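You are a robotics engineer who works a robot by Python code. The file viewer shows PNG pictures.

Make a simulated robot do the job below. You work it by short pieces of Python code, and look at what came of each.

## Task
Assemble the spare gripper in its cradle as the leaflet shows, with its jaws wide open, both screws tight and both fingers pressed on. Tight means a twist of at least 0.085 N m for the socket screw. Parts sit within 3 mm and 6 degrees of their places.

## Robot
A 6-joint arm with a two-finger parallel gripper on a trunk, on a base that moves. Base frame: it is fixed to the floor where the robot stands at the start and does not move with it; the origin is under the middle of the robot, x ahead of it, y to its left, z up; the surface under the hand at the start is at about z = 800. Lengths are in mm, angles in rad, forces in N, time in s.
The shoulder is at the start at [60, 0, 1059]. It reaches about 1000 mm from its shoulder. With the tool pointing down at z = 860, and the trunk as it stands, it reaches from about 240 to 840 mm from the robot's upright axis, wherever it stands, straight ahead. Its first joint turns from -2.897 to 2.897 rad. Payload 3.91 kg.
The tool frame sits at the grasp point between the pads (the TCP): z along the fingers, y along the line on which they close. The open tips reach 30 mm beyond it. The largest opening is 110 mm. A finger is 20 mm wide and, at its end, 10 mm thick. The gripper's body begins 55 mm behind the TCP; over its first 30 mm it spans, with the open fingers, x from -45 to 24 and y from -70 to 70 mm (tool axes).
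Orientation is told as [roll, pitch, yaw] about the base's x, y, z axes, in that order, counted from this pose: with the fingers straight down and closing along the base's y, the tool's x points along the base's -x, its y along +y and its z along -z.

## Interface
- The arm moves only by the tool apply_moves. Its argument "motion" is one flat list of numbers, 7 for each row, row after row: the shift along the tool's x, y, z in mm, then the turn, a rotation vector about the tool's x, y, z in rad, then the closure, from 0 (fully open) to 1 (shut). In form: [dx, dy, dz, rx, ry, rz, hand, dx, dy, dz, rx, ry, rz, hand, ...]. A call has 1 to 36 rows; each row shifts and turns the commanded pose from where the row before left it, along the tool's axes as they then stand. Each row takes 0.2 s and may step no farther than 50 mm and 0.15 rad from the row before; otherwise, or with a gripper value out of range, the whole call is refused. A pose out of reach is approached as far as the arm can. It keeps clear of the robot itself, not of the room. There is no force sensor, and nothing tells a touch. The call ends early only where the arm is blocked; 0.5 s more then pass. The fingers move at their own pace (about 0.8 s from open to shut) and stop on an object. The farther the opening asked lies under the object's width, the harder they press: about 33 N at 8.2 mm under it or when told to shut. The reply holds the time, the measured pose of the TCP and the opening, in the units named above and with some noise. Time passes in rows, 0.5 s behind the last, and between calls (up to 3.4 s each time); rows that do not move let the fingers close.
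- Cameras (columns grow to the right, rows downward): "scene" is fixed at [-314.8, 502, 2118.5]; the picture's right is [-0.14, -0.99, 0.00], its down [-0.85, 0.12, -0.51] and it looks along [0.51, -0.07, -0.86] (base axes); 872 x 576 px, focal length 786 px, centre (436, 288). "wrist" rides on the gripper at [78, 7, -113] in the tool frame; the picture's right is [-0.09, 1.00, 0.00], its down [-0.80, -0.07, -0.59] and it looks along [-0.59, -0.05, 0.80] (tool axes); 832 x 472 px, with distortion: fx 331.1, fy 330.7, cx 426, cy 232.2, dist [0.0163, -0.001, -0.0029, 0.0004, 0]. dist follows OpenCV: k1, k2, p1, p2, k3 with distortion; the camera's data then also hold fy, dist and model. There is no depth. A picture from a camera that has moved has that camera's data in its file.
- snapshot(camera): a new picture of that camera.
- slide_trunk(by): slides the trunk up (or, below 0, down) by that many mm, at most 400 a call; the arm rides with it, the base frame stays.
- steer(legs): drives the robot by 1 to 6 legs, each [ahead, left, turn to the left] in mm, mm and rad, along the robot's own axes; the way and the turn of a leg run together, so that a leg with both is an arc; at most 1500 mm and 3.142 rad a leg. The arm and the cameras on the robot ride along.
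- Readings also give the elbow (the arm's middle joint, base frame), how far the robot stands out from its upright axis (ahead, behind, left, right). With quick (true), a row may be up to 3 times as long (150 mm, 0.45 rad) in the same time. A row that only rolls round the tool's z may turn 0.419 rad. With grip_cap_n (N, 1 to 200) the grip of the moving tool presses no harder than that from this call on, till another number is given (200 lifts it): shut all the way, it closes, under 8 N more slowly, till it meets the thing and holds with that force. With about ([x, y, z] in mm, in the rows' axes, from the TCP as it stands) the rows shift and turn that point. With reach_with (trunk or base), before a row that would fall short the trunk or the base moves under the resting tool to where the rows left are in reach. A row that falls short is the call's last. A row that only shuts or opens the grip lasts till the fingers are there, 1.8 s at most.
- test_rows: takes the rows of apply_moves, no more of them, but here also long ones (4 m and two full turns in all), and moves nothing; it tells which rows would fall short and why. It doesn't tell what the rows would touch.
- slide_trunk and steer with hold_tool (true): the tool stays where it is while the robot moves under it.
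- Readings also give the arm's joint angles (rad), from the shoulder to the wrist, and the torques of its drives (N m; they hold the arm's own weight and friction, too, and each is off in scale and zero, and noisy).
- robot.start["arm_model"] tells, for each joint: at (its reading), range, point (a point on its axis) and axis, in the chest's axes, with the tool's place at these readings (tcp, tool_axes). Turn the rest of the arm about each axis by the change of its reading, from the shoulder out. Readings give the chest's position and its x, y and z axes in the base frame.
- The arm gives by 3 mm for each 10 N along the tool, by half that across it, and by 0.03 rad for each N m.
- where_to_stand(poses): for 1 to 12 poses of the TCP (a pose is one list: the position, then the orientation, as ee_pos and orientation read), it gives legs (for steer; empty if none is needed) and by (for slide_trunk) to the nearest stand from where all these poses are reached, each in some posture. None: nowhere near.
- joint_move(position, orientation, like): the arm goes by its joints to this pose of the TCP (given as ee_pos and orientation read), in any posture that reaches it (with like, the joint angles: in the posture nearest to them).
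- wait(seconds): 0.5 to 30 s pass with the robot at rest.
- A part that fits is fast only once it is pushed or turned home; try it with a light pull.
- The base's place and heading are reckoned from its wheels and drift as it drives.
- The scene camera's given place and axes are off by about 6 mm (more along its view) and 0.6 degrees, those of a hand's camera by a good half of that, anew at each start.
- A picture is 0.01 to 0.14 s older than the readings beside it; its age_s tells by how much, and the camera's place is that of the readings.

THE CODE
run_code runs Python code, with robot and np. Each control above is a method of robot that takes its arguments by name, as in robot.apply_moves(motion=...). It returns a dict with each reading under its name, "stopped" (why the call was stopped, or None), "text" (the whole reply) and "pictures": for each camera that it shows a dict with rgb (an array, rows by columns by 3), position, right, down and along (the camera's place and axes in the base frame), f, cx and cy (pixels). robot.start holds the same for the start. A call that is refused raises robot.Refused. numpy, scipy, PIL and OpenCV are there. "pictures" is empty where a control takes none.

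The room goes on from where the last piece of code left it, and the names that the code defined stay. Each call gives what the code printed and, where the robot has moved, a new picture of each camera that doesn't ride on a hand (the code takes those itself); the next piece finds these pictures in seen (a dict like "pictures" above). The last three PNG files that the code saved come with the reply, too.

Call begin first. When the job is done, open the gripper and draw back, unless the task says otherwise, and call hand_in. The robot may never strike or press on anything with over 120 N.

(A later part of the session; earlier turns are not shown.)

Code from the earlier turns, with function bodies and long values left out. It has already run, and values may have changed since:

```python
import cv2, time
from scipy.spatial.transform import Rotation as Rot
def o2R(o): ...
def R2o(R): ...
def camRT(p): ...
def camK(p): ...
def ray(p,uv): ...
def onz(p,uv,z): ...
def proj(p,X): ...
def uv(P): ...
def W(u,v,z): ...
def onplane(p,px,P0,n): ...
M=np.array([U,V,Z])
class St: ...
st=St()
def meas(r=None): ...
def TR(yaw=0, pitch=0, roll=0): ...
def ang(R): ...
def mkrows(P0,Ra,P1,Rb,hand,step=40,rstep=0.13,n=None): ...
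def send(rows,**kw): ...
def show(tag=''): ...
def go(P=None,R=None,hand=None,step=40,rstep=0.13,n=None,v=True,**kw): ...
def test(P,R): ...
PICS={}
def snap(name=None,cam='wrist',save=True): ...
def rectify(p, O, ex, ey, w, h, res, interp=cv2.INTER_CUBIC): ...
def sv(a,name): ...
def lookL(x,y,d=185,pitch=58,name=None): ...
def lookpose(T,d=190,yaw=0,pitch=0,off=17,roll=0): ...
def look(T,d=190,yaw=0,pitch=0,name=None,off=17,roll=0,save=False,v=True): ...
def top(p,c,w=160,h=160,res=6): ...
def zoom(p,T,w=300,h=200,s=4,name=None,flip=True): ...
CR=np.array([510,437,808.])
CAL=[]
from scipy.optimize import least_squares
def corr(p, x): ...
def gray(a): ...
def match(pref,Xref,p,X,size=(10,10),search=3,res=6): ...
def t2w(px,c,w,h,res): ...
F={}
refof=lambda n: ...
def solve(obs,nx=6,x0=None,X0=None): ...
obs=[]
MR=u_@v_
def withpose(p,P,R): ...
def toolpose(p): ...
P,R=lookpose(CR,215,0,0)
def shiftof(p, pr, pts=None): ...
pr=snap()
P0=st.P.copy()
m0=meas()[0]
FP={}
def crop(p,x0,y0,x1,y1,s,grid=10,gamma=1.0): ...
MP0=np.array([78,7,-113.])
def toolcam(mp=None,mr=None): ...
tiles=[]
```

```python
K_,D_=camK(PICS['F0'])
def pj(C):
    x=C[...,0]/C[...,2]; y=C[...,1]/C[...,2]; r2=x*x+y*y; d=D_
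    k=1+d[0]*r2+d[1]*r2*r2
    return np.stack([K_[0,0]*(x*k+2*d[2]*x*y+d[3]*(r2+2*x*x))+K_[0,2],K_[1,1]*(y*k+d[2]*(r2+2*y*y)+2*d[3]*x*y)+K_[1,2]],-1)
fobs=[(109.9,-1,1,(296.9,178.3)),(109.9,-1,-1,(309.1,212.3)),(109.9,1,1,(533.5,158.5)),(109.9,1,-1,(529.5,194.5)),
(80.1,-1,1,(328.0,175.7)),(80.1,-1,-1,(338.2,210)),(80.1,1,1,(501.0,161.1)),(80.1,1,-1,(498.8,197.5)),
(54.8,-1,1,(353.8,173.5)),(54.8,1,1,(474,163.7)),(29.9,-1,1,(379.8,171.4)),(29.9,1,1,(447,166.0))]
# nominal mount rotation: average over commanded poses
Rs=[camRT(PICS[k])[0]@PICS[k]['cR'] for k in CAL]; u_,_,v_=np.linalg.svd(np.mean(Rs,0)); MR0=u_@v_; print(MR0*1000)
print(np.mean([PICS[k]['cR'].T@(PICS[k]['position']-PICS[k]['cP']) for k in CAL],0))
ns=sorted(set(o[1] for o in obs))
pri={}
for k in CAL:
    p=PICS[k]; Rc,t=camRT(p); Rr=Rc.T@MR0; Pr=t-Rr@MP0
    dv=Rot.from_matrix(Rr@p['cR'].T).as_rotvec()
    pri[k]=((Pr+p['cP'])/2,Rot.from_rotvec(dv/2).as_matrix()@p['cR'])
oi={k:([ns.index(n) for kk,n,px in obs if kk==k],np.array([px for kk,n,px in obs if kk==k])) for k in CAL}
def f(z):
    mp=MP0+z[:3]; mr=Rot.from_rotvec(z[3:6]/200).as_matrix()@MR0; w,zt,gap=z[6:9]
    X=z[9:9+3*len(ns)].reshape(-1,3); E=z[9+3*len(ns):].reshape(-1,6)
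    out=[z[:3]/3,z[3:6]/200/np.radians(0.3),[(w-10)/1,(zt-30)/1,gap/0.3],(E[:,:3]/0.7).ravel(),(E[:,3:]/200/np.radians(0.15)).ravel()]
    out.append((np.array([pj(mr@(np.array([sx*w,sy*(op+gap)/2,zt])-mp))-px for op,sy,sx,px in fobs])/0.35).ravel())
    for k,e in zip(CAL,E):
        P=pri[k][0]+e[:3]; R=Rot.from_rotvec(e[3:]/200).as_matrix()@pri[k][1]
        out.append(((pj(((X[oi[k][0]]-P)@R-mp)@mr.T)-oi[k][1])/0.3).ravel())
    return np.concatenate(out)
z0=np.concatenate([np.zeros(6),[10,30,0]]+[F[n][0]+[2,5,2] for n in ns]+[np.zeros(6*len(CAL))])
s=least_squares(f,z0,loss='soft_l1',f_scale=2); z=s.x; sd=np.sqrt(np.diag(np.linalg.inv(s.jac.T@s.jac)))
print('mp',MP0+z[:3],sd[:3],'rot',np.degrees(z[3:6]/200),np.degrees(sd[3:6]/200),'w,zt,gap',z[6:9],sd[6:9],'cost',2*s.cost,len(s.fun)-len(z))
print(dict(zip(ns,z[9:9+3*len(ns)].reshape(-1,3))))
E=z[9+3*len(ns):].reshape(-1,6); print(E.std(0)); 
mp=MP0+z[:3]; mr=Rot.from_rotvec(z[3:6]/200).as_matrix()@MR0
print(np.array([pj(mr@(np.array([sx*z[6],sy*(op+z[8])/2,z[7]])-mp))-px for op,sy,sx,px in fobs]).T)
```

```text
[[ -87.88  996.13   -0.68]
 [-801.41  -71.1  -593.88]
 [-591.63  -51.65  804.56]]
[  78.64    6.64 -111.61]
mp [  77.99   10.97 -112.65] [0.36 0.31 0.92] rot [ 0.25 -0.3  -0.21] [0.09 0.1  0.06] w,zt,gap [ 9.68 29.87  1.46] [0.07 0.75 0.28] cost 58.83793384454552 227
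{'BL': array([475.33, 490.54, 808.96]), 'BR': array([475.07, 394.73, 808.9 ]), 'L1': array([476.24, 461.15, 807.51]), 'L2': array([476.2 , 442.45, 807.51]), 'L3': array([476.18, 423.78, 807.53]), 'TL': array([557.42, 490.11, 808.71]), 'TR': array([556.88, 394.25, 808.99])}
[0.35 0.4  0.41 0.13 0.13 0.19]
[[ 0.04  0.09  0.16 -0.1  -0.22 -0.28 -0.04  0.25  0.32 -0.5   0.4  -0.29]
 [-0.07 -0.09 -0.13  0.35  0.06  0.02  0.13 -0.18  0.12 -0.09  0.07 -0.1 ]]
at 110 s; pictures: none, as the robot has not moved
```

```python
_f=f
def f2(z):
    o=_f(z); o[8]*=0.3/2; return o
s=least_squares(f2,z,loss='soft_l1',f_scale=2); z=s.x; sd=np.sqrt(np.diag(np.linalg.inv(s.jac.T@s.jac)))
print('mp',MP0+z[:3],sd[:3],'rot',np.degrees(z[3:6]/200),np.degrees(sd[3:6]/200),'w,zt,gap',z[6:9],sd[6:9],'cost',2*s.cost)
LM=dict(zip(ns,z[9:9+3*len(ns)].reshape(-1,3))); print(LM)
E=z[9+3*len(ns):].reshape(-1,6)
mp=MP0+z[:3]; mr=Rot.from_rotvec(z[3:6]/200).as_matrix()@MR0; CAM=mp.copy()
def setpose(p,P,R):
    p['P'],p['R']=P,R; p['position']=P+R@mp; p['right'],p['down'],p['along']=mr@R.T; return p
def calib(p,ee=None):
    if 'raw' not in p: p['raw']=camRT(p)
    Rc,t=p['raw']; Rr=Rc.T@MR0; Pr=t-Rr@MP0
    p['Pcam']=Pr
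    Ps=[Pr,p['cP']]; dv=[Rot.from_matrix(Rr@p['cR'].T).as_rotvec(),np.zeros(3)]
    if ee is not None: Ps.append(ee[0]); dv.append(Rot.from_matrix(ee[1]@p['cR'].T).as_rotvec())
    return setpose(p,np.mean(Ps,0),Rot.from_rotvec(np.mean(dv,0)).as_matrix()@p['cR'])
for k in list(PICS):
    if 'cmd' in k: del PICS[k]
    else: calib(PICS[k])
for k,e in zip(CAL,E): setpose(PICS[k],pri[k][0]+e[:3],Rot.from_rotvec(e[3:]/200).as_matrix()@pri[k][1])
def snap(name=None,save=False,n=1):
    r=robot.snapshot(camera='wrist'); p=dict(r['pictures']['wrist'])
    if n>1:
        acc=p['rgb'].astype(np.float32)
        for i in range(n-1): acc+=robot.snapshot(camera='wrist')['pictures']['wrist']['rgb']
        p['rgb']=np.round(acc/n).astype(np.uint8)
    for k in ['position','right','down','along']: p[k]=M@np.array(p[k])
    p['cP'],p['cR']=st.P.copy(),st.R.copy(); p['ee']=meas(); p['open']=st.last['opening']
    calib(p,p['ee'])
    if name:
        PICS[name]=p
        if save: sv(p['rgb'],name)
    return p
def gam(im,g=0.6): return (255*(im/255.)**g).astype(np.uint8)
def gtop(p,c,w,h,res,grid=10,g=1.0,marks=()):
    im=gam(top(p,c,w,h,res),g); H,Wd=im.shape[:2]
    for v in range(int(np.ceil((c[1]-w/2)/grid)*grid),int(c[1]+w/2)+1,grid):
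        X=int(round((c[1]+w/2-v)*res-.5)); cv2.line(im,(X,0),(X,8),(255,0,0),1); cv2.putText(im,str(v),(X-12,22),0,0.4,(255,0,0),1)
    for u in range(int(np.ceil((c[0]-h/2)/grid)*grid),int(c[0]+h/2)+1,grid):
        Y=int(round((c[0]+h/2-u)*res-.5)); cv2.line(im,(0,Y),(8,Y),(255,0,0),1); cv2.putText(im,str(u),(10,Y+4),0,0.4,(255,0,0),1)
    return im
CC=np.mean([LM[n] for n in ['TL','TR','BL','BR']],0); print(CC)
sv(np.vstack([np.hstack([gtop(PICS[k],[CC[0],CC[1],zz],80,80,5,g=0.6) for k in ['K0','K10','K7','K16']]) for zz in [807.5,824,827.5]]),'a')
```

```text
mp [  78.37   11.05 -113.31] [0.35 0.31 0.91] rot [ 0.26 -0.3  -0.21] [0.09 0.1  0.06] w,zt,gap [ 9.72 29.84  1.88] [0.07 0.76 0.26] cost 43.82784101055648
{'BL': array([475.21, 490.75, 808.8 ]), 'BR': array([474.94, 394.58, 808.75]), 'L1': array([476.11, 461.25, 807.35]), 'L2': array([476.07, 442.47, 807.35]), 'L3': array([476.05, 423.74, 807.37]), 'TL': array([557.61, 490.31, 808.55]), 'TR': array([557.05, 394.09, 808.85])}
[516.2  442.43 808.74]
at 110 s; pictures: a.png
```

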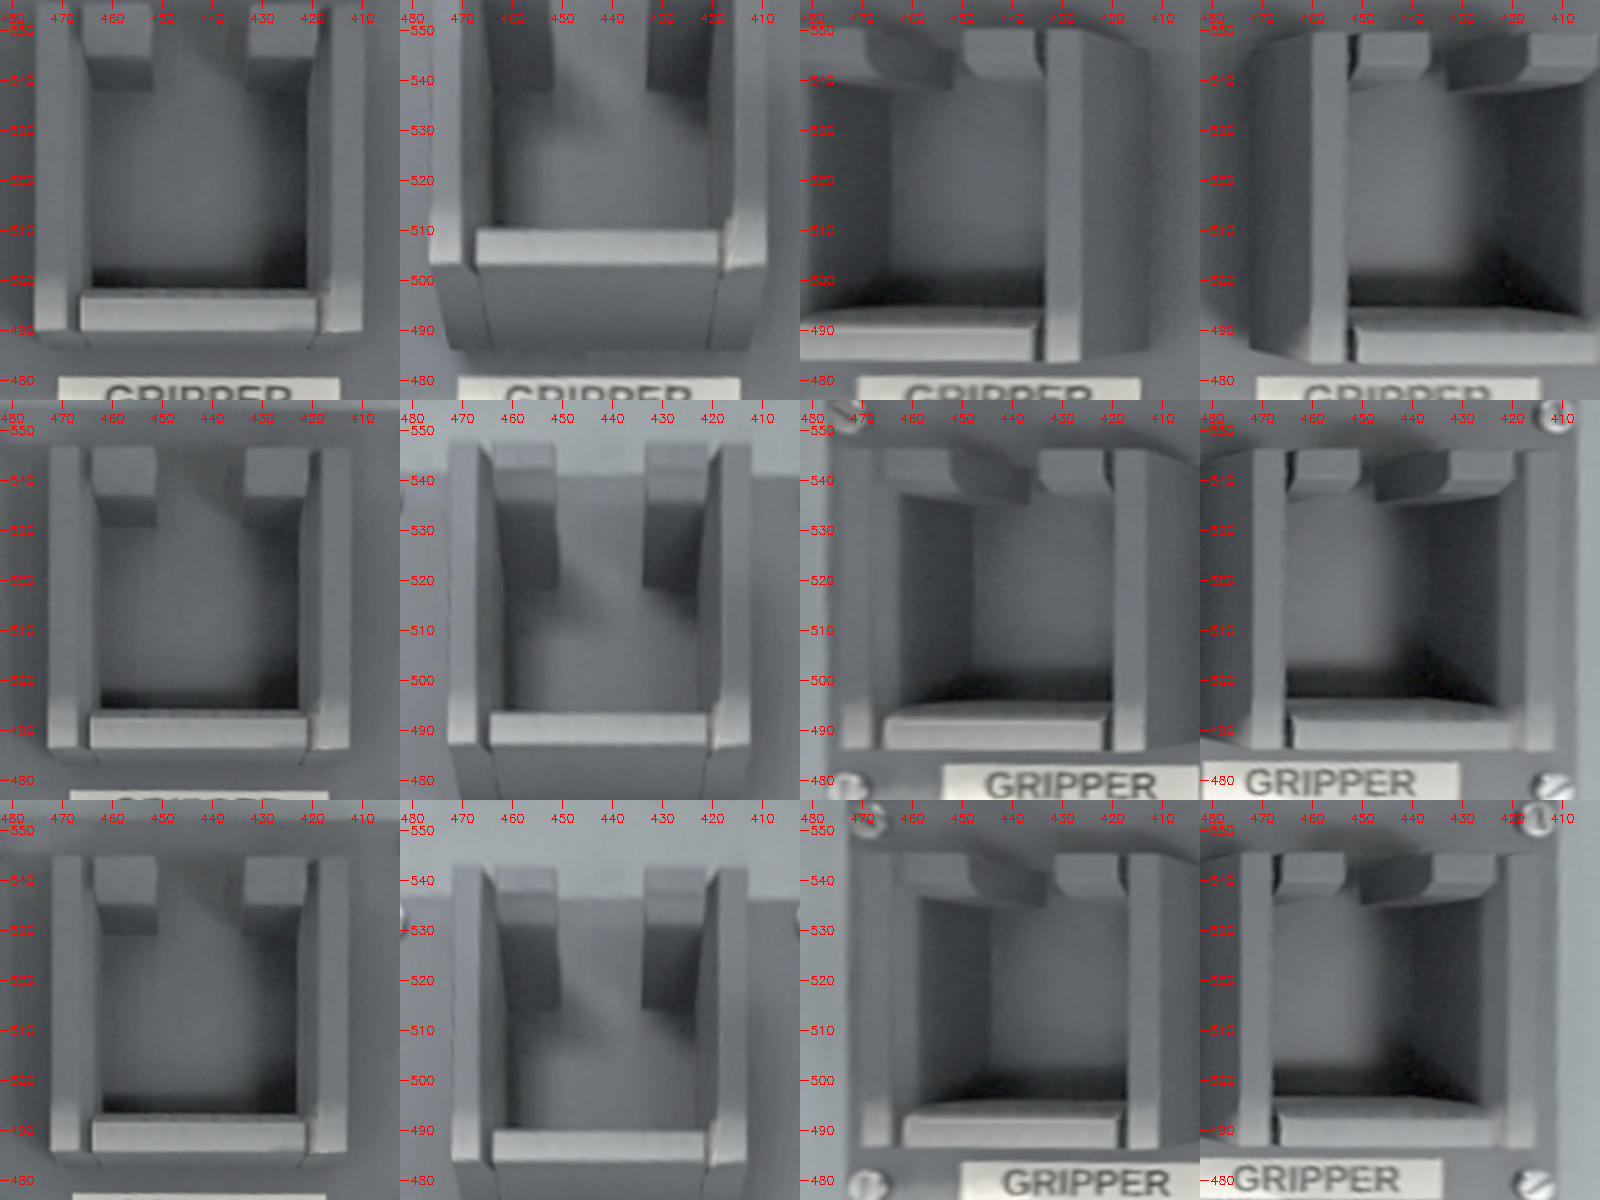

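```python
go([480,100,1010],TR(0,0),hand=0,v=False)
go([500,-440,1010],TR(-50,0),v=False)
p=look([522,-441,850],210,-97,0,'H3')
def tri(*vs):
    A=np.zeros((3,3));b=np.zeros(3)
    for p,px in vs:
        t,v=ray(p,px); N=np.eye(3)-np.outer(v,v); A+=N; b+=N@t
    X=np.linalg.solve(A,b); return X,[float(np.round(np.linalg.norm(proj(p,X)[0]-px),2)) for p,px in vs]
sv(np.vstack([gtop(PICS[k],[522,-441,854],160,90,7) for k in ['H1','H3']]),'a')
sv(gtop(PICS['H2'],[522,-441,854],160,130,7),'b')
```

```text
meas [ 510.82 -457.4   936.9 ] [-97.05  -0.23  -0.23] | err [ 1.86 -0.9  -0.61] [ 0.26  0.2  -0.05] open 109.6 q [0.88 1.23 0.   0.49 0.   1.42 0.79]
at 118 s; pictures: scene, a.png, b.png
```

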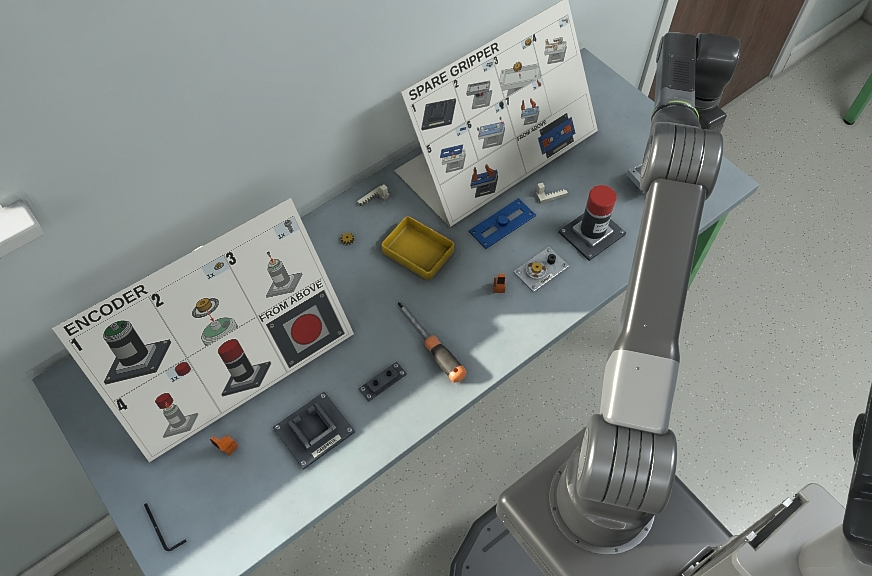

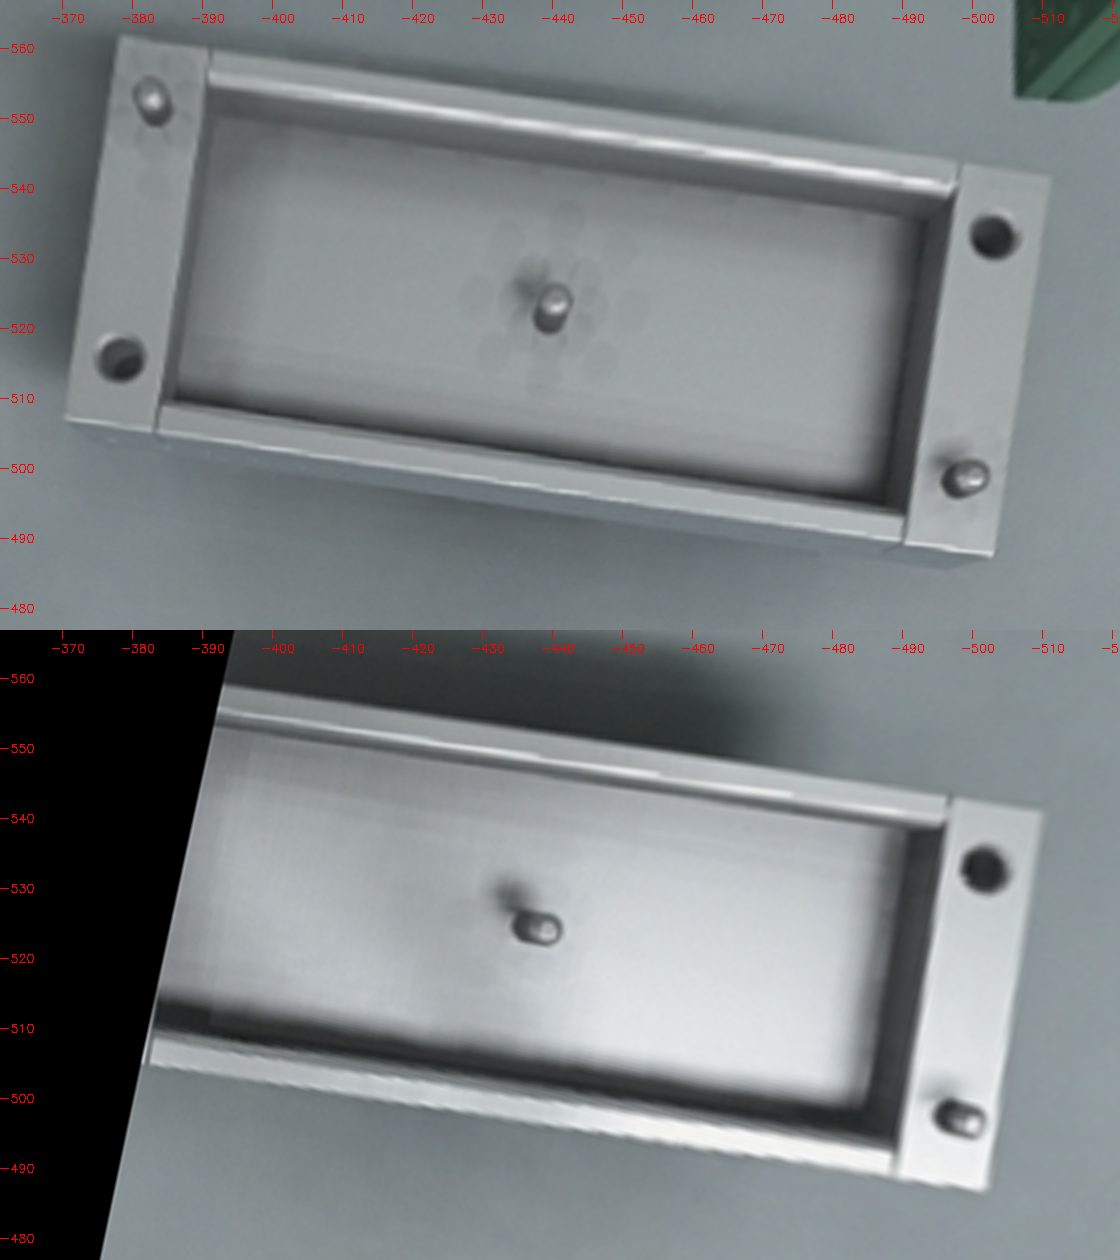

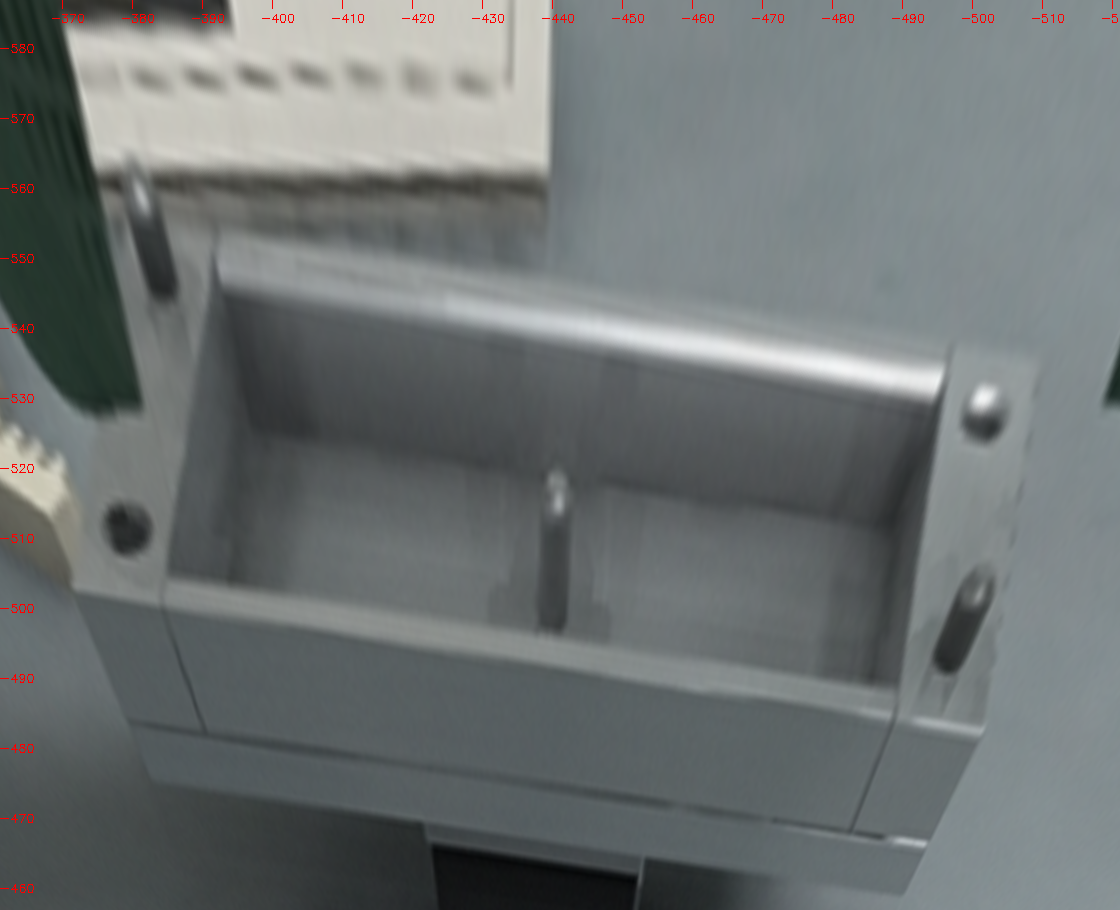

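```python
def rp(k,px,c,w,h,res):
    p=PICS[k] if isinstance(k,str) else k
    return p,proj(p,t2w(px,c,w,h,res))[0]
c=[522,-441,854]
h1=lambda x,y: rp('H1',(x,y),c,160,90,7); h3=lambda x,y: rp('H3',(x,y-630),c,160,90,7); h2=lambda x,y: rp('H2',(x,y),c,160,130,7)
print('BL',tri(h1(65,417),h2(75,590)))
print('BR',tri(h1(994,554),h2(985,728),h3(988,1191)))
print('TR',tri(h1(1051,177),h2(1037,355),h3(1044,810)))
print('hole BL',tri(h1(120,358),h2(127,528)))
print('hole TR',tri(h1(994,237),h2(984,412),h3(985,870)))
print('pin top',tri(h1(556,299),h2(557,476),h3(545,930)))
print('dowel BR top',tri(h1(973,477),h2(982,575),h3(971,1121)))
def zat(v_,xy):
    t,d=ray(*v_); s=(np.array(xy)-t[:2])@d[:2]/(d[:2]@d[:2]); return t+s*d
BLp=tri(h1(65,417),h2(75,590))[0]; BRp=tri(h1(994,554),h2(985,728),h3(988,1191))[0]
print('tray bottom',zat(h2(152,780),BLp[:2]),zat(h2(905,893),BRp[:2]),'seam',zat(h2(130,722),BLp[:2]),zat(h2(929,840),BRp[:2]))
print('floor',tri(h1(213,117),h2(255,430)),tri(h1(922,218),h2(895,525),h3(908,828)))
```

```text
BL (array([ 507.94, -369.63,  851.45]), [0.15, 0.16])
BR (array([ 487.1 , -503.7 ,  851.99]), [2.14, 0.66, 1.13])
TR (array([ 541.79, -511.64,  852.09]), [1.16, 0.6, 0.7])
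hole BL (array([ 516.38, -377.62,  851.78]), [0.23, 0.24])
hole TR (array([ 533.13, -503.46,  852.06]), [1.21, 0.25, 0.89])
pin top (array([ 524.45, -440.42,  851.6 ]), [1.13, 0.66, 1.54])
dowel BR top (array([ 497.69, -498.22,  857.41]), [1.06, 0.32, 0.82])
tray bottom [ 507.72 -369.12  835.13] [ 486.96 -503.98  835.45] seam [ 507.88 -369.49  840.76] [ 487.11 -503.69  841.32]
floor (array([ 556.3 , -390.18,  841.07]), [0.84, 0.84]) (array([ 539.74, -497.76,  841.63]), [1.34, 0.5, 0.86])
at 118 s; pictures: none, as the robot has not moved
```

```python
def H(op): return float(np.clip(1-op/110,0,1))
def ttop(p,z,w=120,h=120,res=7,g=1.0,x0=0,y0=0,grid=10,c=None):
    # picture of the horizontal plane at height z, in the tool's axes: up = tool -x, left = tool +y ; centred under the TCP (+x0,y0)
    R=p['R']; fx=-R[:,0]*[1,1,0]; fx/=np.linalg.norm(fx); ly=np.cross([0,0,1],fx)
    O=p['P']+R[:,2]*(z-p['P'][2])/R[2,2]
    im=gam(rectify(p,O-x0*fx+y0*ly,-ly,-fx,w,h,res),g)
    for y in range(-200,201,grid):
        X=int(round((w/2-(y-y0))*res-.5)); cv2.line(im,(X,0),(X,8),(255,0,0),1); cv2.putText(im,str(y),(X-8,22),0,0.4,(255,0,0),1)
        Y=int(round((h/2+(y-x0))*res-.5)); cv2.line(im,(0,Y),(8,Y),(255,0,0),1); cv2.putText(im,str(y),(10,Y+4),0,0.4,(255,0,0),1)
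    X=int(round((w/2+y0)*res-.5));Y=int(round((h/2-x0)*res-.5))
    cv2.drawMarker(im,(X,Y),(255,0,0),cv2.MARKER_CROSS,15,1)
    return im
go([524.7,-440.3,900],TR(-98.5),hand=H(85))
p=snap('H4'); sv(ttop(p,852,110,160,6),'a')
```

```text
meas [ 525.19 -439.03  898.2 ] [-98.37  -0.06   0.  ] | err [ 0.49  1.27 -1.8 ] [ 0.06 -0.01  0.13] open 84.3 q [0.85 1.25 0.   0.56 0.   1.33 0.85]
at 119 s; pictures: scene, a.png
```

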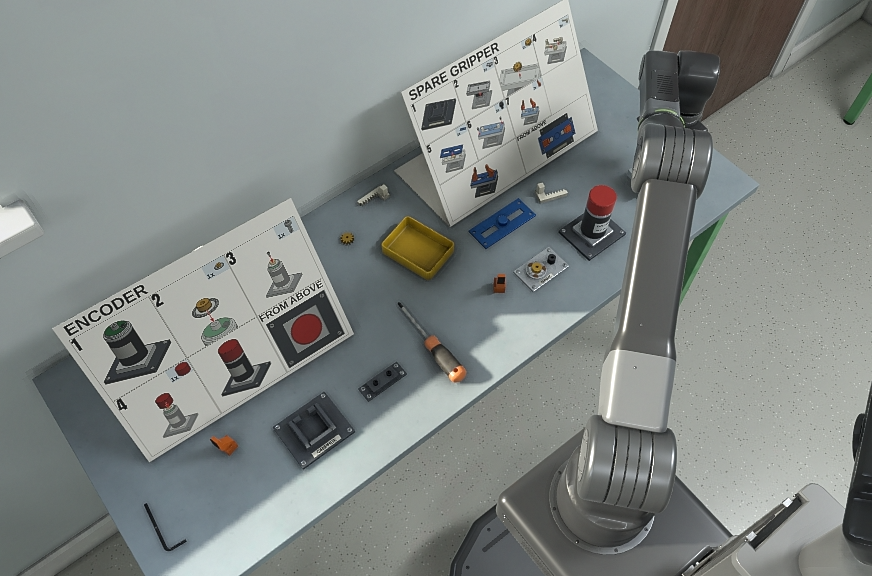

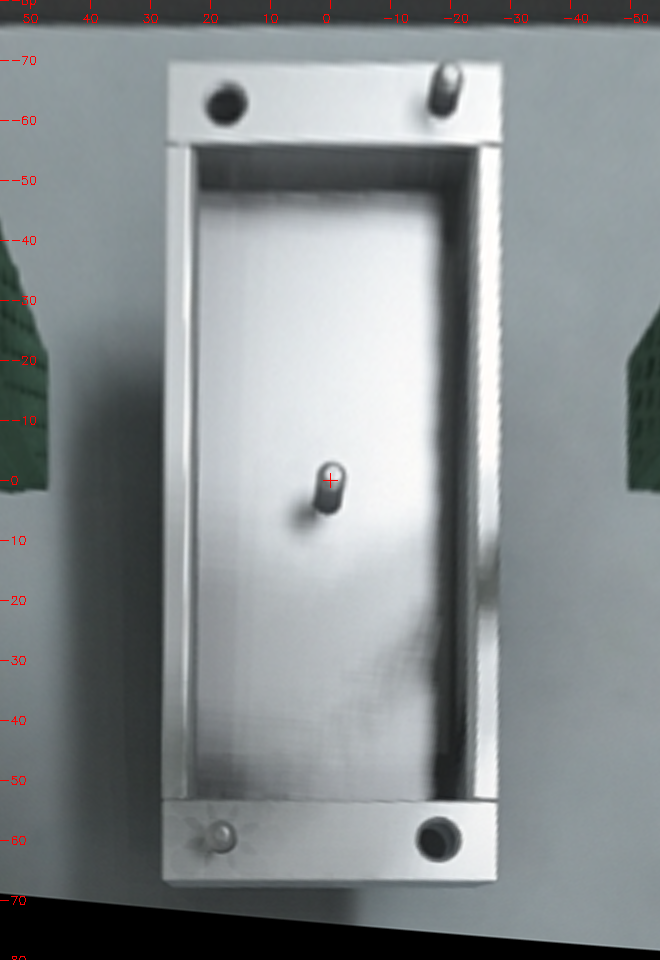

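```python
def rel(dx=0,dy=0,dz=0,dyaw=0,**kw):
    # dx,dy along the tool's axes, dz up
    return go(st.P+st.R@np.array([dx,dy,0])+[0,0,dz],Rot.from_euler('z',dyaw,degrees=True).as_matrix()@st.R,**kw)
def grip(op,cap=None,v=True):
    kw={} if cap is None else dict(grip_cap_n=cap)
    r=send([[0,0,0,0,0,0,H(op)]],**kw)
    if v: show('grip')
    return r
def torq(n=3):
    T=[]
    for i in range(n):
        r=robot.wait(seconds=0.5); st.last=r; T.append(r['joint torques'])
    return np.mean(T,0)
rel(-1.2,-0.3,-36,-0.3,step=15)
print(torq())
grip(0)
rel(dz=30,step=10)
print(torq())
p=snap('H5'); sv(ttop(p,p['P'][2]-11.5,110,160,6),'a')
```

```text
meas [ 524.04 -442.4   864.7 ] [-98.83   0.06  -0.11] | err [-0.19 -0.96  0.7 ] [-0.04  0.12 -0.03] open 84.3 q [0.85 1.3  0.   0.55 0.   1.29 0.85]
[ -0.2  -29.47  -0.2   -6.99  -1.14   0.04  -0.17]
grip meas [ 523.75 -442.7   864.8 ] [-98.83  -0.06   0.  ] | err [-0.48 -1.26  0.8 ] [ 0.06 -0.01 -0.03] open 55.9 q [0.85 1.3  0.   0.55 0.   1.29 0.85]
 meas [ 525.19 -442.61  893.7 ] [-98.77  -0.06   0.06] | err [ 0.96 -1.17 -0.3 ] [ 0.05 -0.07  0.03] open 55.9 q [0.85 1.26 0.   0.55 0.   1.32 0.85]
[ -0.24 -32.16  -0.23  -8.77  -1.43   0.02  -0.16]
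at 125 s; pictures: scene, a.png
```

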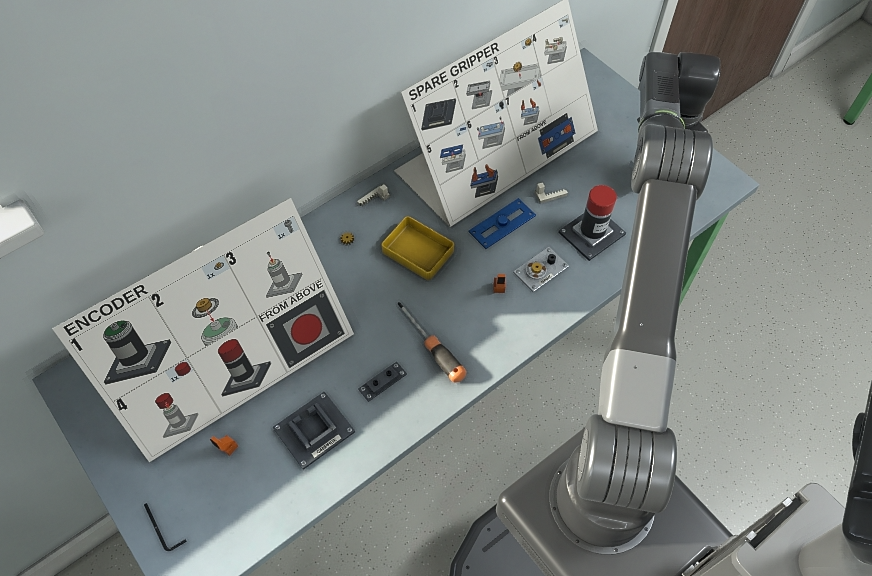

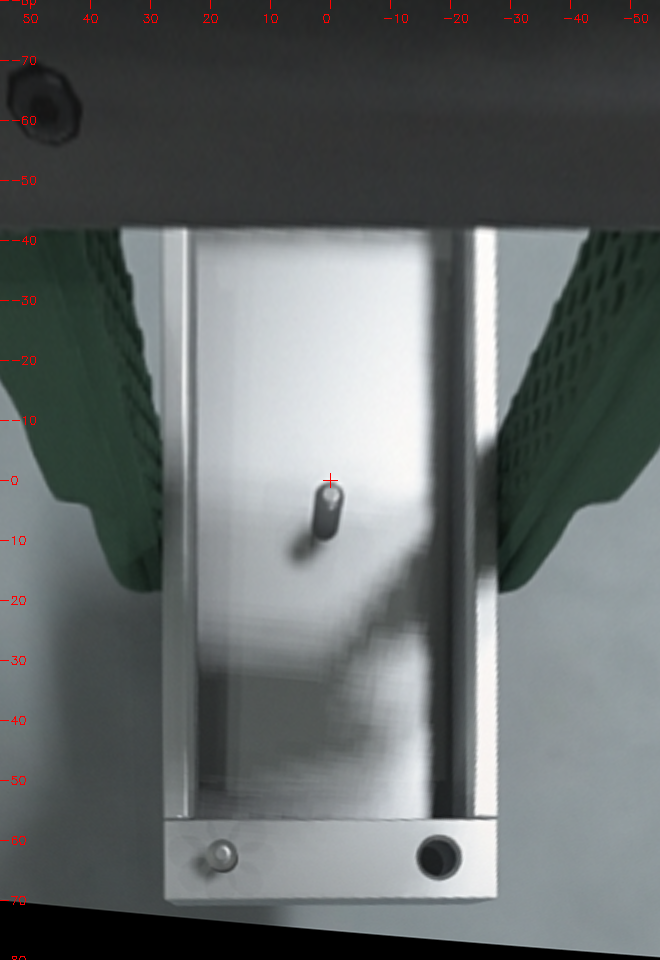

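```python
go([500,-440,1030],v=False,step=25)
go([470,0,1030],TR(-94),v=False,step=30)
go([516,440.7,1000],TR(-90.3),v=False,step=30)
go([516.2,440.7,900],step=20)
LMREF={n:CAL for n in ['TL','TR','BL','BR']}
def fitpose(p,pts,sp=0.7,sr=0.15,spx=0.3):
    P0,R0_=p['P'],p['R']
    def f(e):
        P=P0+e[:3]; R=Rot.from_rotvec(e[3:]/200).as_matrix()@R0_
        return np.concatenate([e[:3]/sp,e[3:]/200/np.radians(sr)]+[(pj(mr@(R.T@(X-P)-mp))-px)/spx for X,px in pts])
    s=least_squares(f,np.zeros(6),loss='soft_l1',f_scale=2); e=s.x
    setpose(p,P0+e[:3],Rot.from_rotvec(e[3:]/200).as_matrix()@R0_)
    return e,s.fun[6:]*spx
def locate(p,names=None,search=3.5,thr=0.8,v=True):
    pts=[];used=[]
    for n in names or LMREF:
        X=LM[n]; px=proj(p,X)[0]
        if not(12<px[0]<820 and 10<px[1]<275): continue
        cand=[]
        for k in LMREF[n]:
            q=PICS[k]; qx=proj(q,X)[0]
            if not(12<qx[0]<820 and 12<qx[1]<260): continue
            Y,c=match(q,X,p,X,(9,9),search)
            if c>thr: cand.append((c,Y))
        if cand:
            cand.sort(key=lambda t:-t[0]); Y=np.mean([y for c,y in cand[:4]],0)
            pts.append((X,proj(p,Y)[0])); used.append((n,round(float(cand[0][0]),2)))
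    if not pts: print('no landmarks'); return
    e,res=fitpose(p,pts)
    if v: print('locate',used,'shift',e[:3],'res',np.round(res,1),'-> P',p['P'],ang(p['R']),'P-cmd',p['P']-p['cP'])
    return p
p=snap('H6'); locate(p); sv(p['rgb'],'b'); sv(gtop(p,[516.2,442.5,808.7],140,140,6,g=0.7),'a')
```

```text
meas [515.77 440.87 899.  ] [-90.12   0.17  -0.06] | err [-0.43  0.17 -1.  ] [-0.17  0.06  0.18] open 55.9 q [-0.74  0.8   0.    1.55  0.    0.79  2.29]
no landmarks
at 136 s; pictures: scene, b.png, a.png
```

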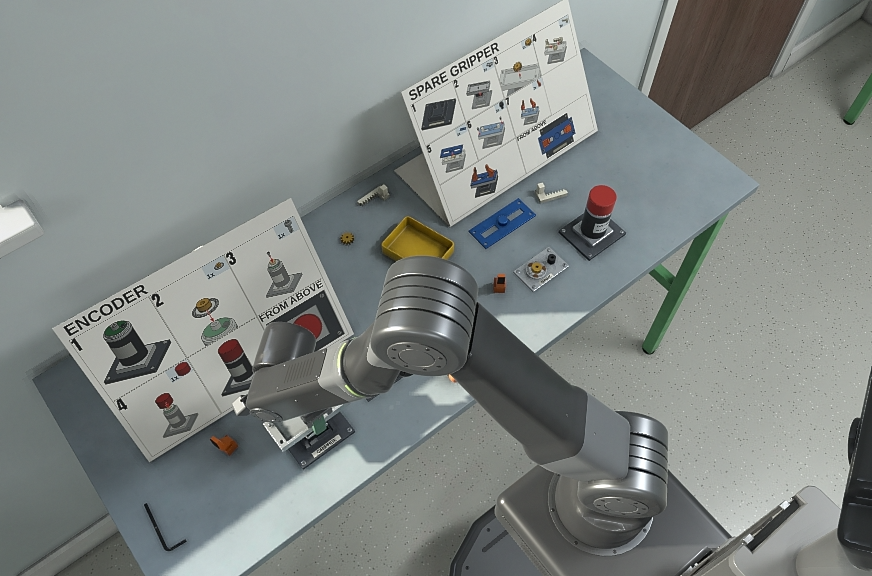

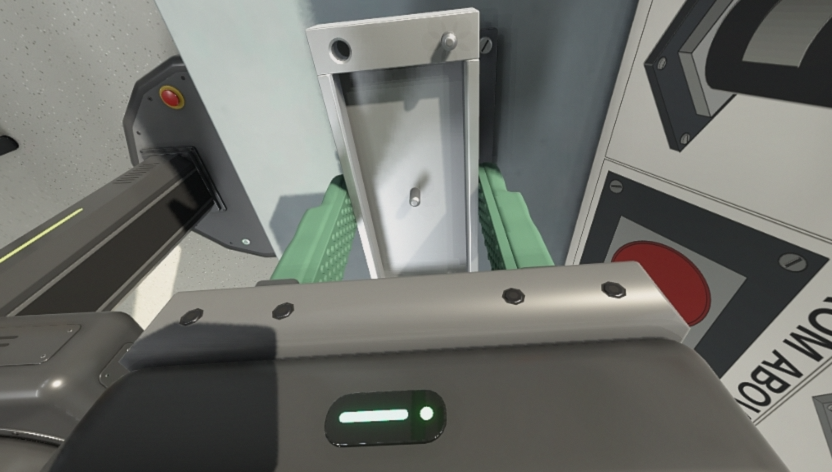

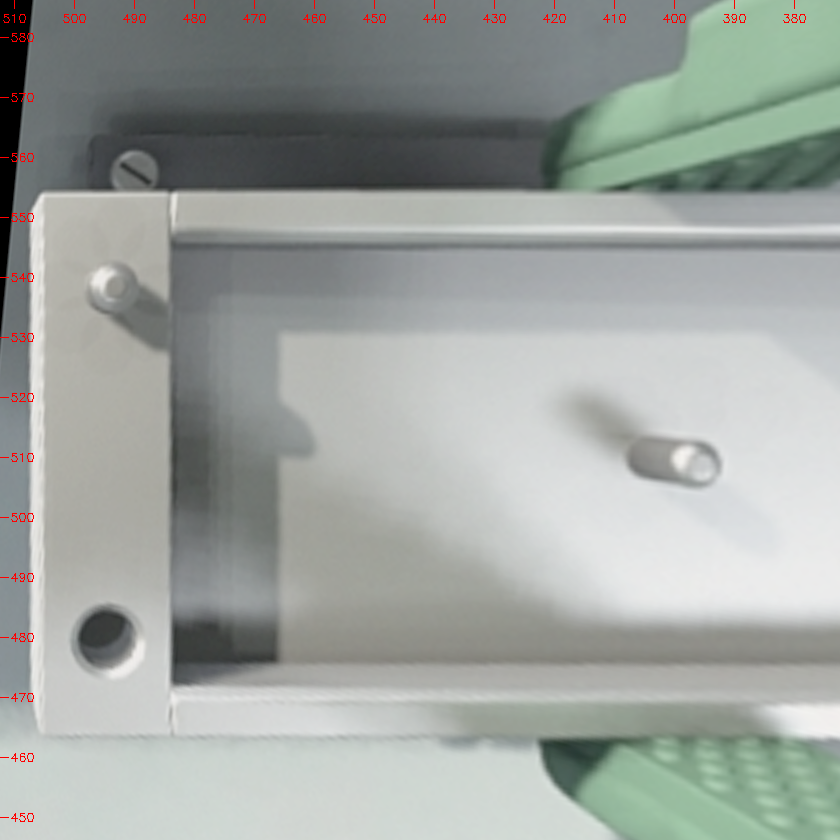

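```python
AM=robot.start['arm_model']
def jac(r=None):
    r=r or st.last; q=np.array(r['joint angles']); T=np.eye(4); ax=[];pt=[]
    for i in range(7):
        a=np.array(AM['axis'][i]); p_=np.array(AM['point'][i])
        ax.append(T[:3,:3]@a); pt.append(T[:3,:3]@p_+T[:3,3])
        if np.linalg.norm(a)>0:
            Rr=Rot.from_rotvec(a/np.linalg.norm(a)*(q[i]-AM['at'][i])).as_matrix(); G=np.eye(4); G[:3,:3]=Rr; G[:3,3]=p_-Rr@p_; T=T@G
    tcp=T[:3,:3]@np.array(AM['tcp'])+T[:3,3]
    C=M@np.array(r['chest axes']).T
    Jv=np.array([C@np.cross(a,(tcp-p_)/1000) for a,p_ in zip(ax,pt)]); Jw=np.array([C@a for a in ax])
    return Jv,Jw,C@tcp+M@np.array(r['chest position'])
def force(t0,r=None):
    r=r or st.last; Jv,Jw,_=jac(r); w=np.array([1,1,0,1.5,2,2,0])
    return np.linalg.lstsq(Jv*w[:,None],-(np.array(r['joint torques'])-t0)*w,rcond=None)[0]
def descend(zs,fmax=8,t0=None,v=True):
    for zz in zs:
        go([st.P[0],st.P[1],zz],v=False,step=6)
        if t0 is None: t0=np.array(st.last['joint torques'])
        Fx=force(t0); P,R=meas()
        if v: print('z %.1f'%zz,'err',P-st.P,'F',Fx,'tq',np.array(st.last['joint torques']))
        if Fx[2]>fmax: print('contact'); break
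    return t0
t0=descend([896,892,889,886,883,880,877,875,873,871,869],fmax=9)
```

```text
z 896.0 err [0.25 0.94 0.1 ] F [0. 0. 0.] tq [  0.24 -21.27  -0.4   -5.24  -1.11  -0.05  -0.18]
z 892.0 err [-0.04 -0.16 -2.4 ] F [ 1.51  0.53 -1.41] tq [ -0.03 -21.99  -0.23  -4.5   -1.08  -0.08  -0.17]
z 889.0 err [ 0.46  0.7  -0.7 ] F [ 1.38  0.23 -1.55] tq [ -0.08 -22.05  -0.23  -4.74  -1.05  -0.07  -0.17]
z 886.0 err [ 1.19 -0.42 -1.3 ] F [ 0.77  0.38 -0.8 ] tq [  0.27 -21.6   -0.27  -4.94  -1.     0.04  -0.23]
z 883.0 err [-0.23 -0.29  0.4 ] F [ 0.31  0.27 -0.56] tq [  0.11 -21.75  -0.4   -4.81  -1.25  -0.33  -0.17]
z 880.0 err [0.88 0.23 0.2 ] F [ 0.31  0.19 -1.85] tq [  0.13 -22.22  -0.19  -5.3   -1.26  -0.12  -0.24]
z 877.0 err [ 0.78  0.05 -0.9 ] F [ 0.56  0.28 -1.22] tq [  0.15 -21.92  -0.3   -5.    -1.16  -0.13  -0.2 ]
z 875.0 err [-1.08  0.44 -0.8 ] F [ 2.74  0.47 -3.  ] tq [ -0.52 -22.61  -0.22  -4.26  -1.1    0.02  -0.11]
z 873.0 err [-2.07  1.13  0.2 ] F [ 1.41  0.34 -1.21] tq [  0.   -21.85  -0.14  -4.59  -1.    -0.07  -0.19]
z 871.0 err [-1.98  1.08  2.  ] F [ 0.17 -0.56  5.42] tq [  0.03 -18.87  -0.31  -4.04  -0.75  -0.38  -0.19]
z 869.0 err [-1.98  1.08  4.  ] F [ 0.48 -1.06  8.56] tq [ -0.23 -17.36  -0.3   -3.45  -0.51  -0.42  -0.22]
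at 142 s; pictures: scene
```

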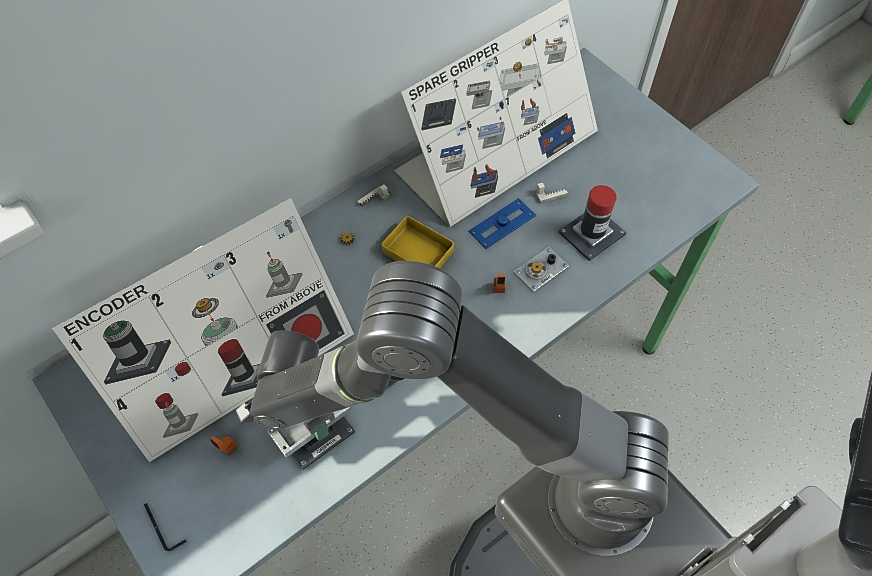

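```python
go([st.P[0],st.P[1],872],v=False)
grip(80); rel(dz=70,step=20,hand=H(80),v=False)
HT=np.array([516.2,442.5,860.])
go([516,442,950],TR(-45),hand=0,v=False)
p=look(HT+[0,0,-15],200,0,0,'A0'); locate(p); sv(gtop(p,HT,160,110,7),'a')
```

```text
grip meas [515.85 441.41 871.6 ] [-89.95   0.23  -0.17] | err [-0.35  0.71 -0.4 ] [-0.23  0.17  0.35] open 79.9 q [-0.74  0.85  0.    1.56  0.    0.73  2.29]
 meas [534.66 432.57 921.3 ] [ 0.52 -0.06 -0.23] | err [-1.44  1.12 -1.65] [-0.23  0.06  0.52] open 109.8 q [-0.7   0.78  0.    1.51 -0.    0.86  0.68]
locate [('BL', 0.97), ('BR', 0.98)] shift [ 0.65  0.29 -0.29] res [-0.1 -0.1  0.1  0.1] -> P [535.81 432.81 921.17] [ 0.39 -0.01 -0.19] P-cmd [-0.28  1.36 -1.78]
at 148 s; pictures: scene, a.png
```

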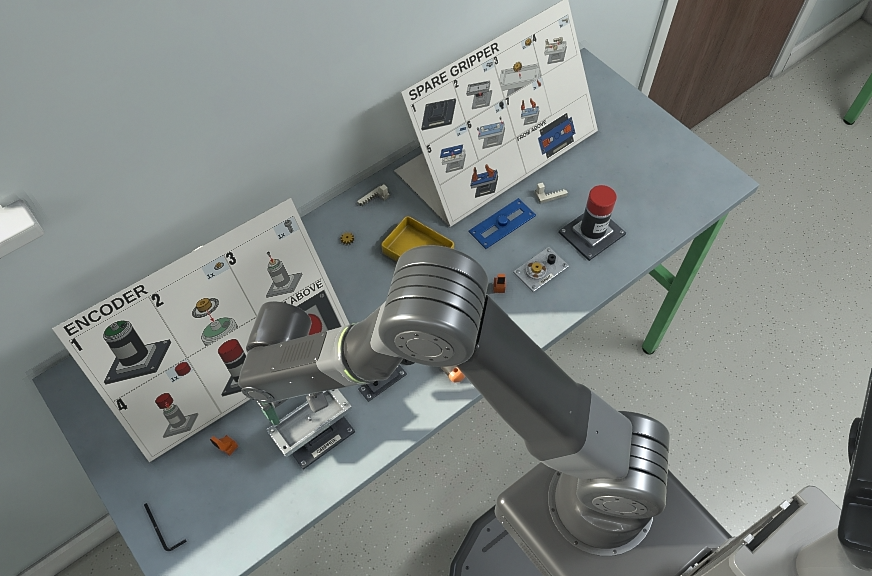

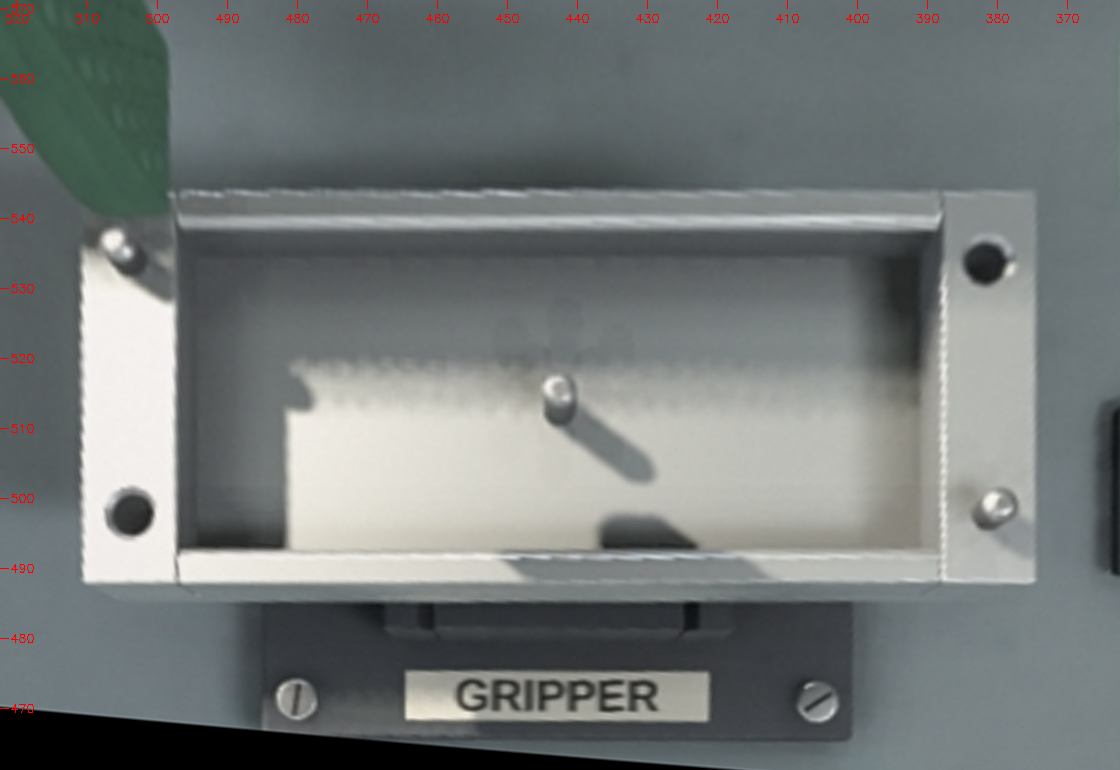

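```python
def rtop(p,c,yaw,w,h,res,g=1.0,grid=10):
    # rectified view in a frame turned by yaw about c; right = +a (=-v turned), up = +b (=+u turned)
    y=np.radians(yaw); b=np.array([np.cos(y),np.sin(y),0]); a=np.array([np.sin(y),-np.cos(y),0])
    im=gam(rectify(p,c,a,-b,w,h,res),g)
    for t in range(-200,201,grid):
        X=int(round((w/2+t)*res-.5)); cv2.line(im,(X,0),(X,8),(255,0,0),1); cv2.putText(im,str(t),(X-8,22),0,0.4,(255,0,0),1)
        Y=int(round((h/2-t)*res-.5)); cv2.line(im,(0,Y),(8,Y),(255,0,0),1); cv2.putText(im,str(t),(10,Y+4),0,0.4,(255,0,0),1)
    cv2.drawMarker(im,(int(round(w/2*res-.5)),int(round(h/2*res-.5))),(255,0,0),cv2.MARKER_CROSS,11,1)
    return im
sv(np.vstack([rtop(PICS['RB0'],[633,-238,809.3],-18.5,90,56,11),rtop(PICS['CV0'],[633,-238,809.3],-18.5,90,56,11)]),'a')
```

```text
at 148 s; pictures: a.png
```

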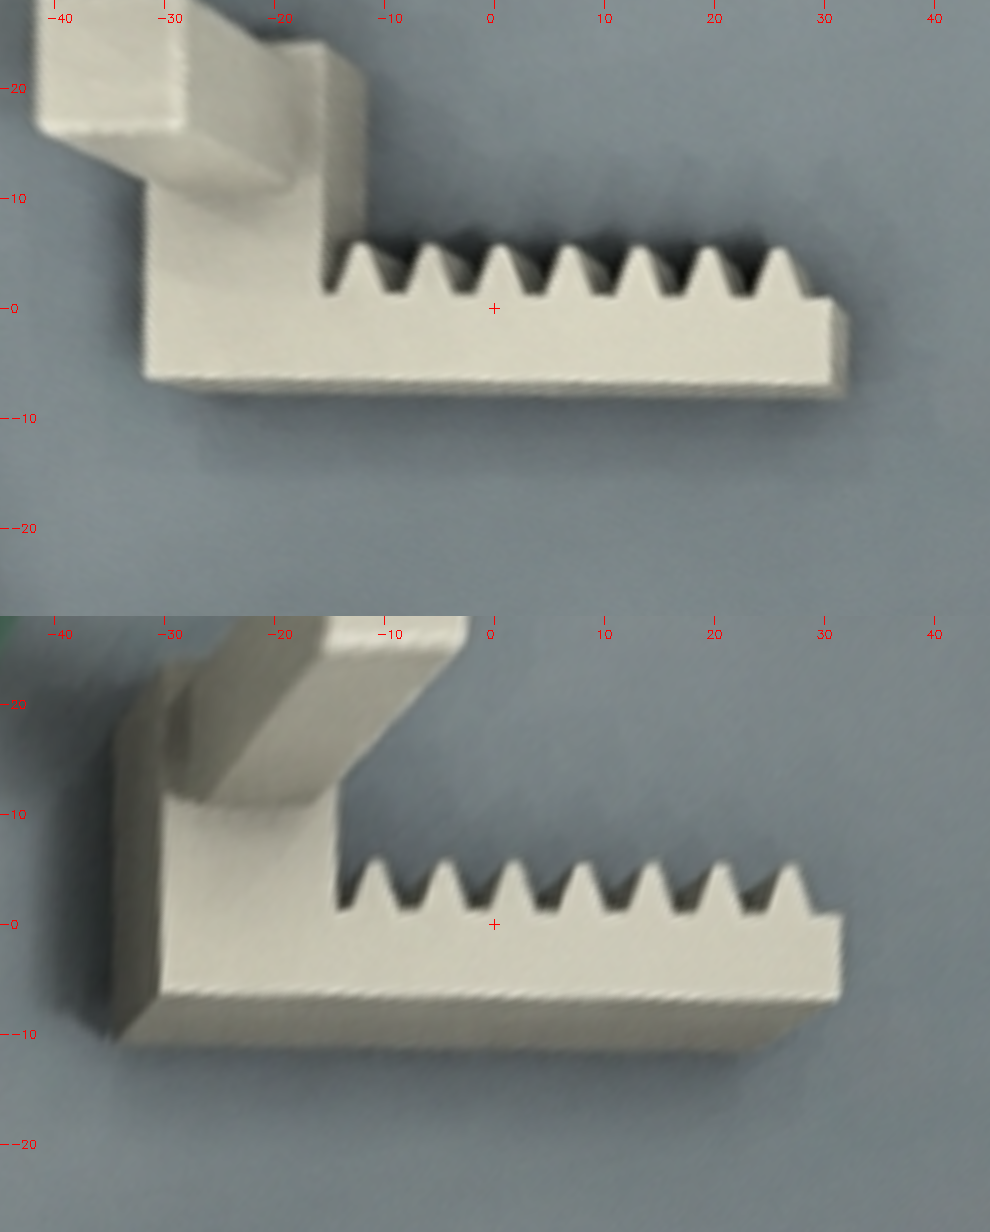

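```python
go([516,380,990],TR(0),v=False)
go([600,160,990],v=False)
go([790,160,960],v=False)
def gearfit(p,c,z,r=14):
    res=8; im=top(p,[c[0],c[1],z],50,50,res).astype(np.float32)
    return im
go([810,158,880],TR(0),hand=H(60))
p=snap('G1',n=3); sv(np.hstack([gtop(PICS['G0'],[813,160,809.3],50,50,12),gtop(p,[813,160,809.3],50,50,12)]),'a'); sv(p['rgb'],'b')
```

```text
meas [809.27 156.66 879.5 ] [ 0.18 -0.17  0.  ] | err [-0.73 -1.34 -0.5 ] [-0.    0.17  0.18] open 60.0 q [-0.1   1.2   0.    0.72 -0.    1.22  0.08]
at 154 s; pictures: scene, a.png, b.png
```

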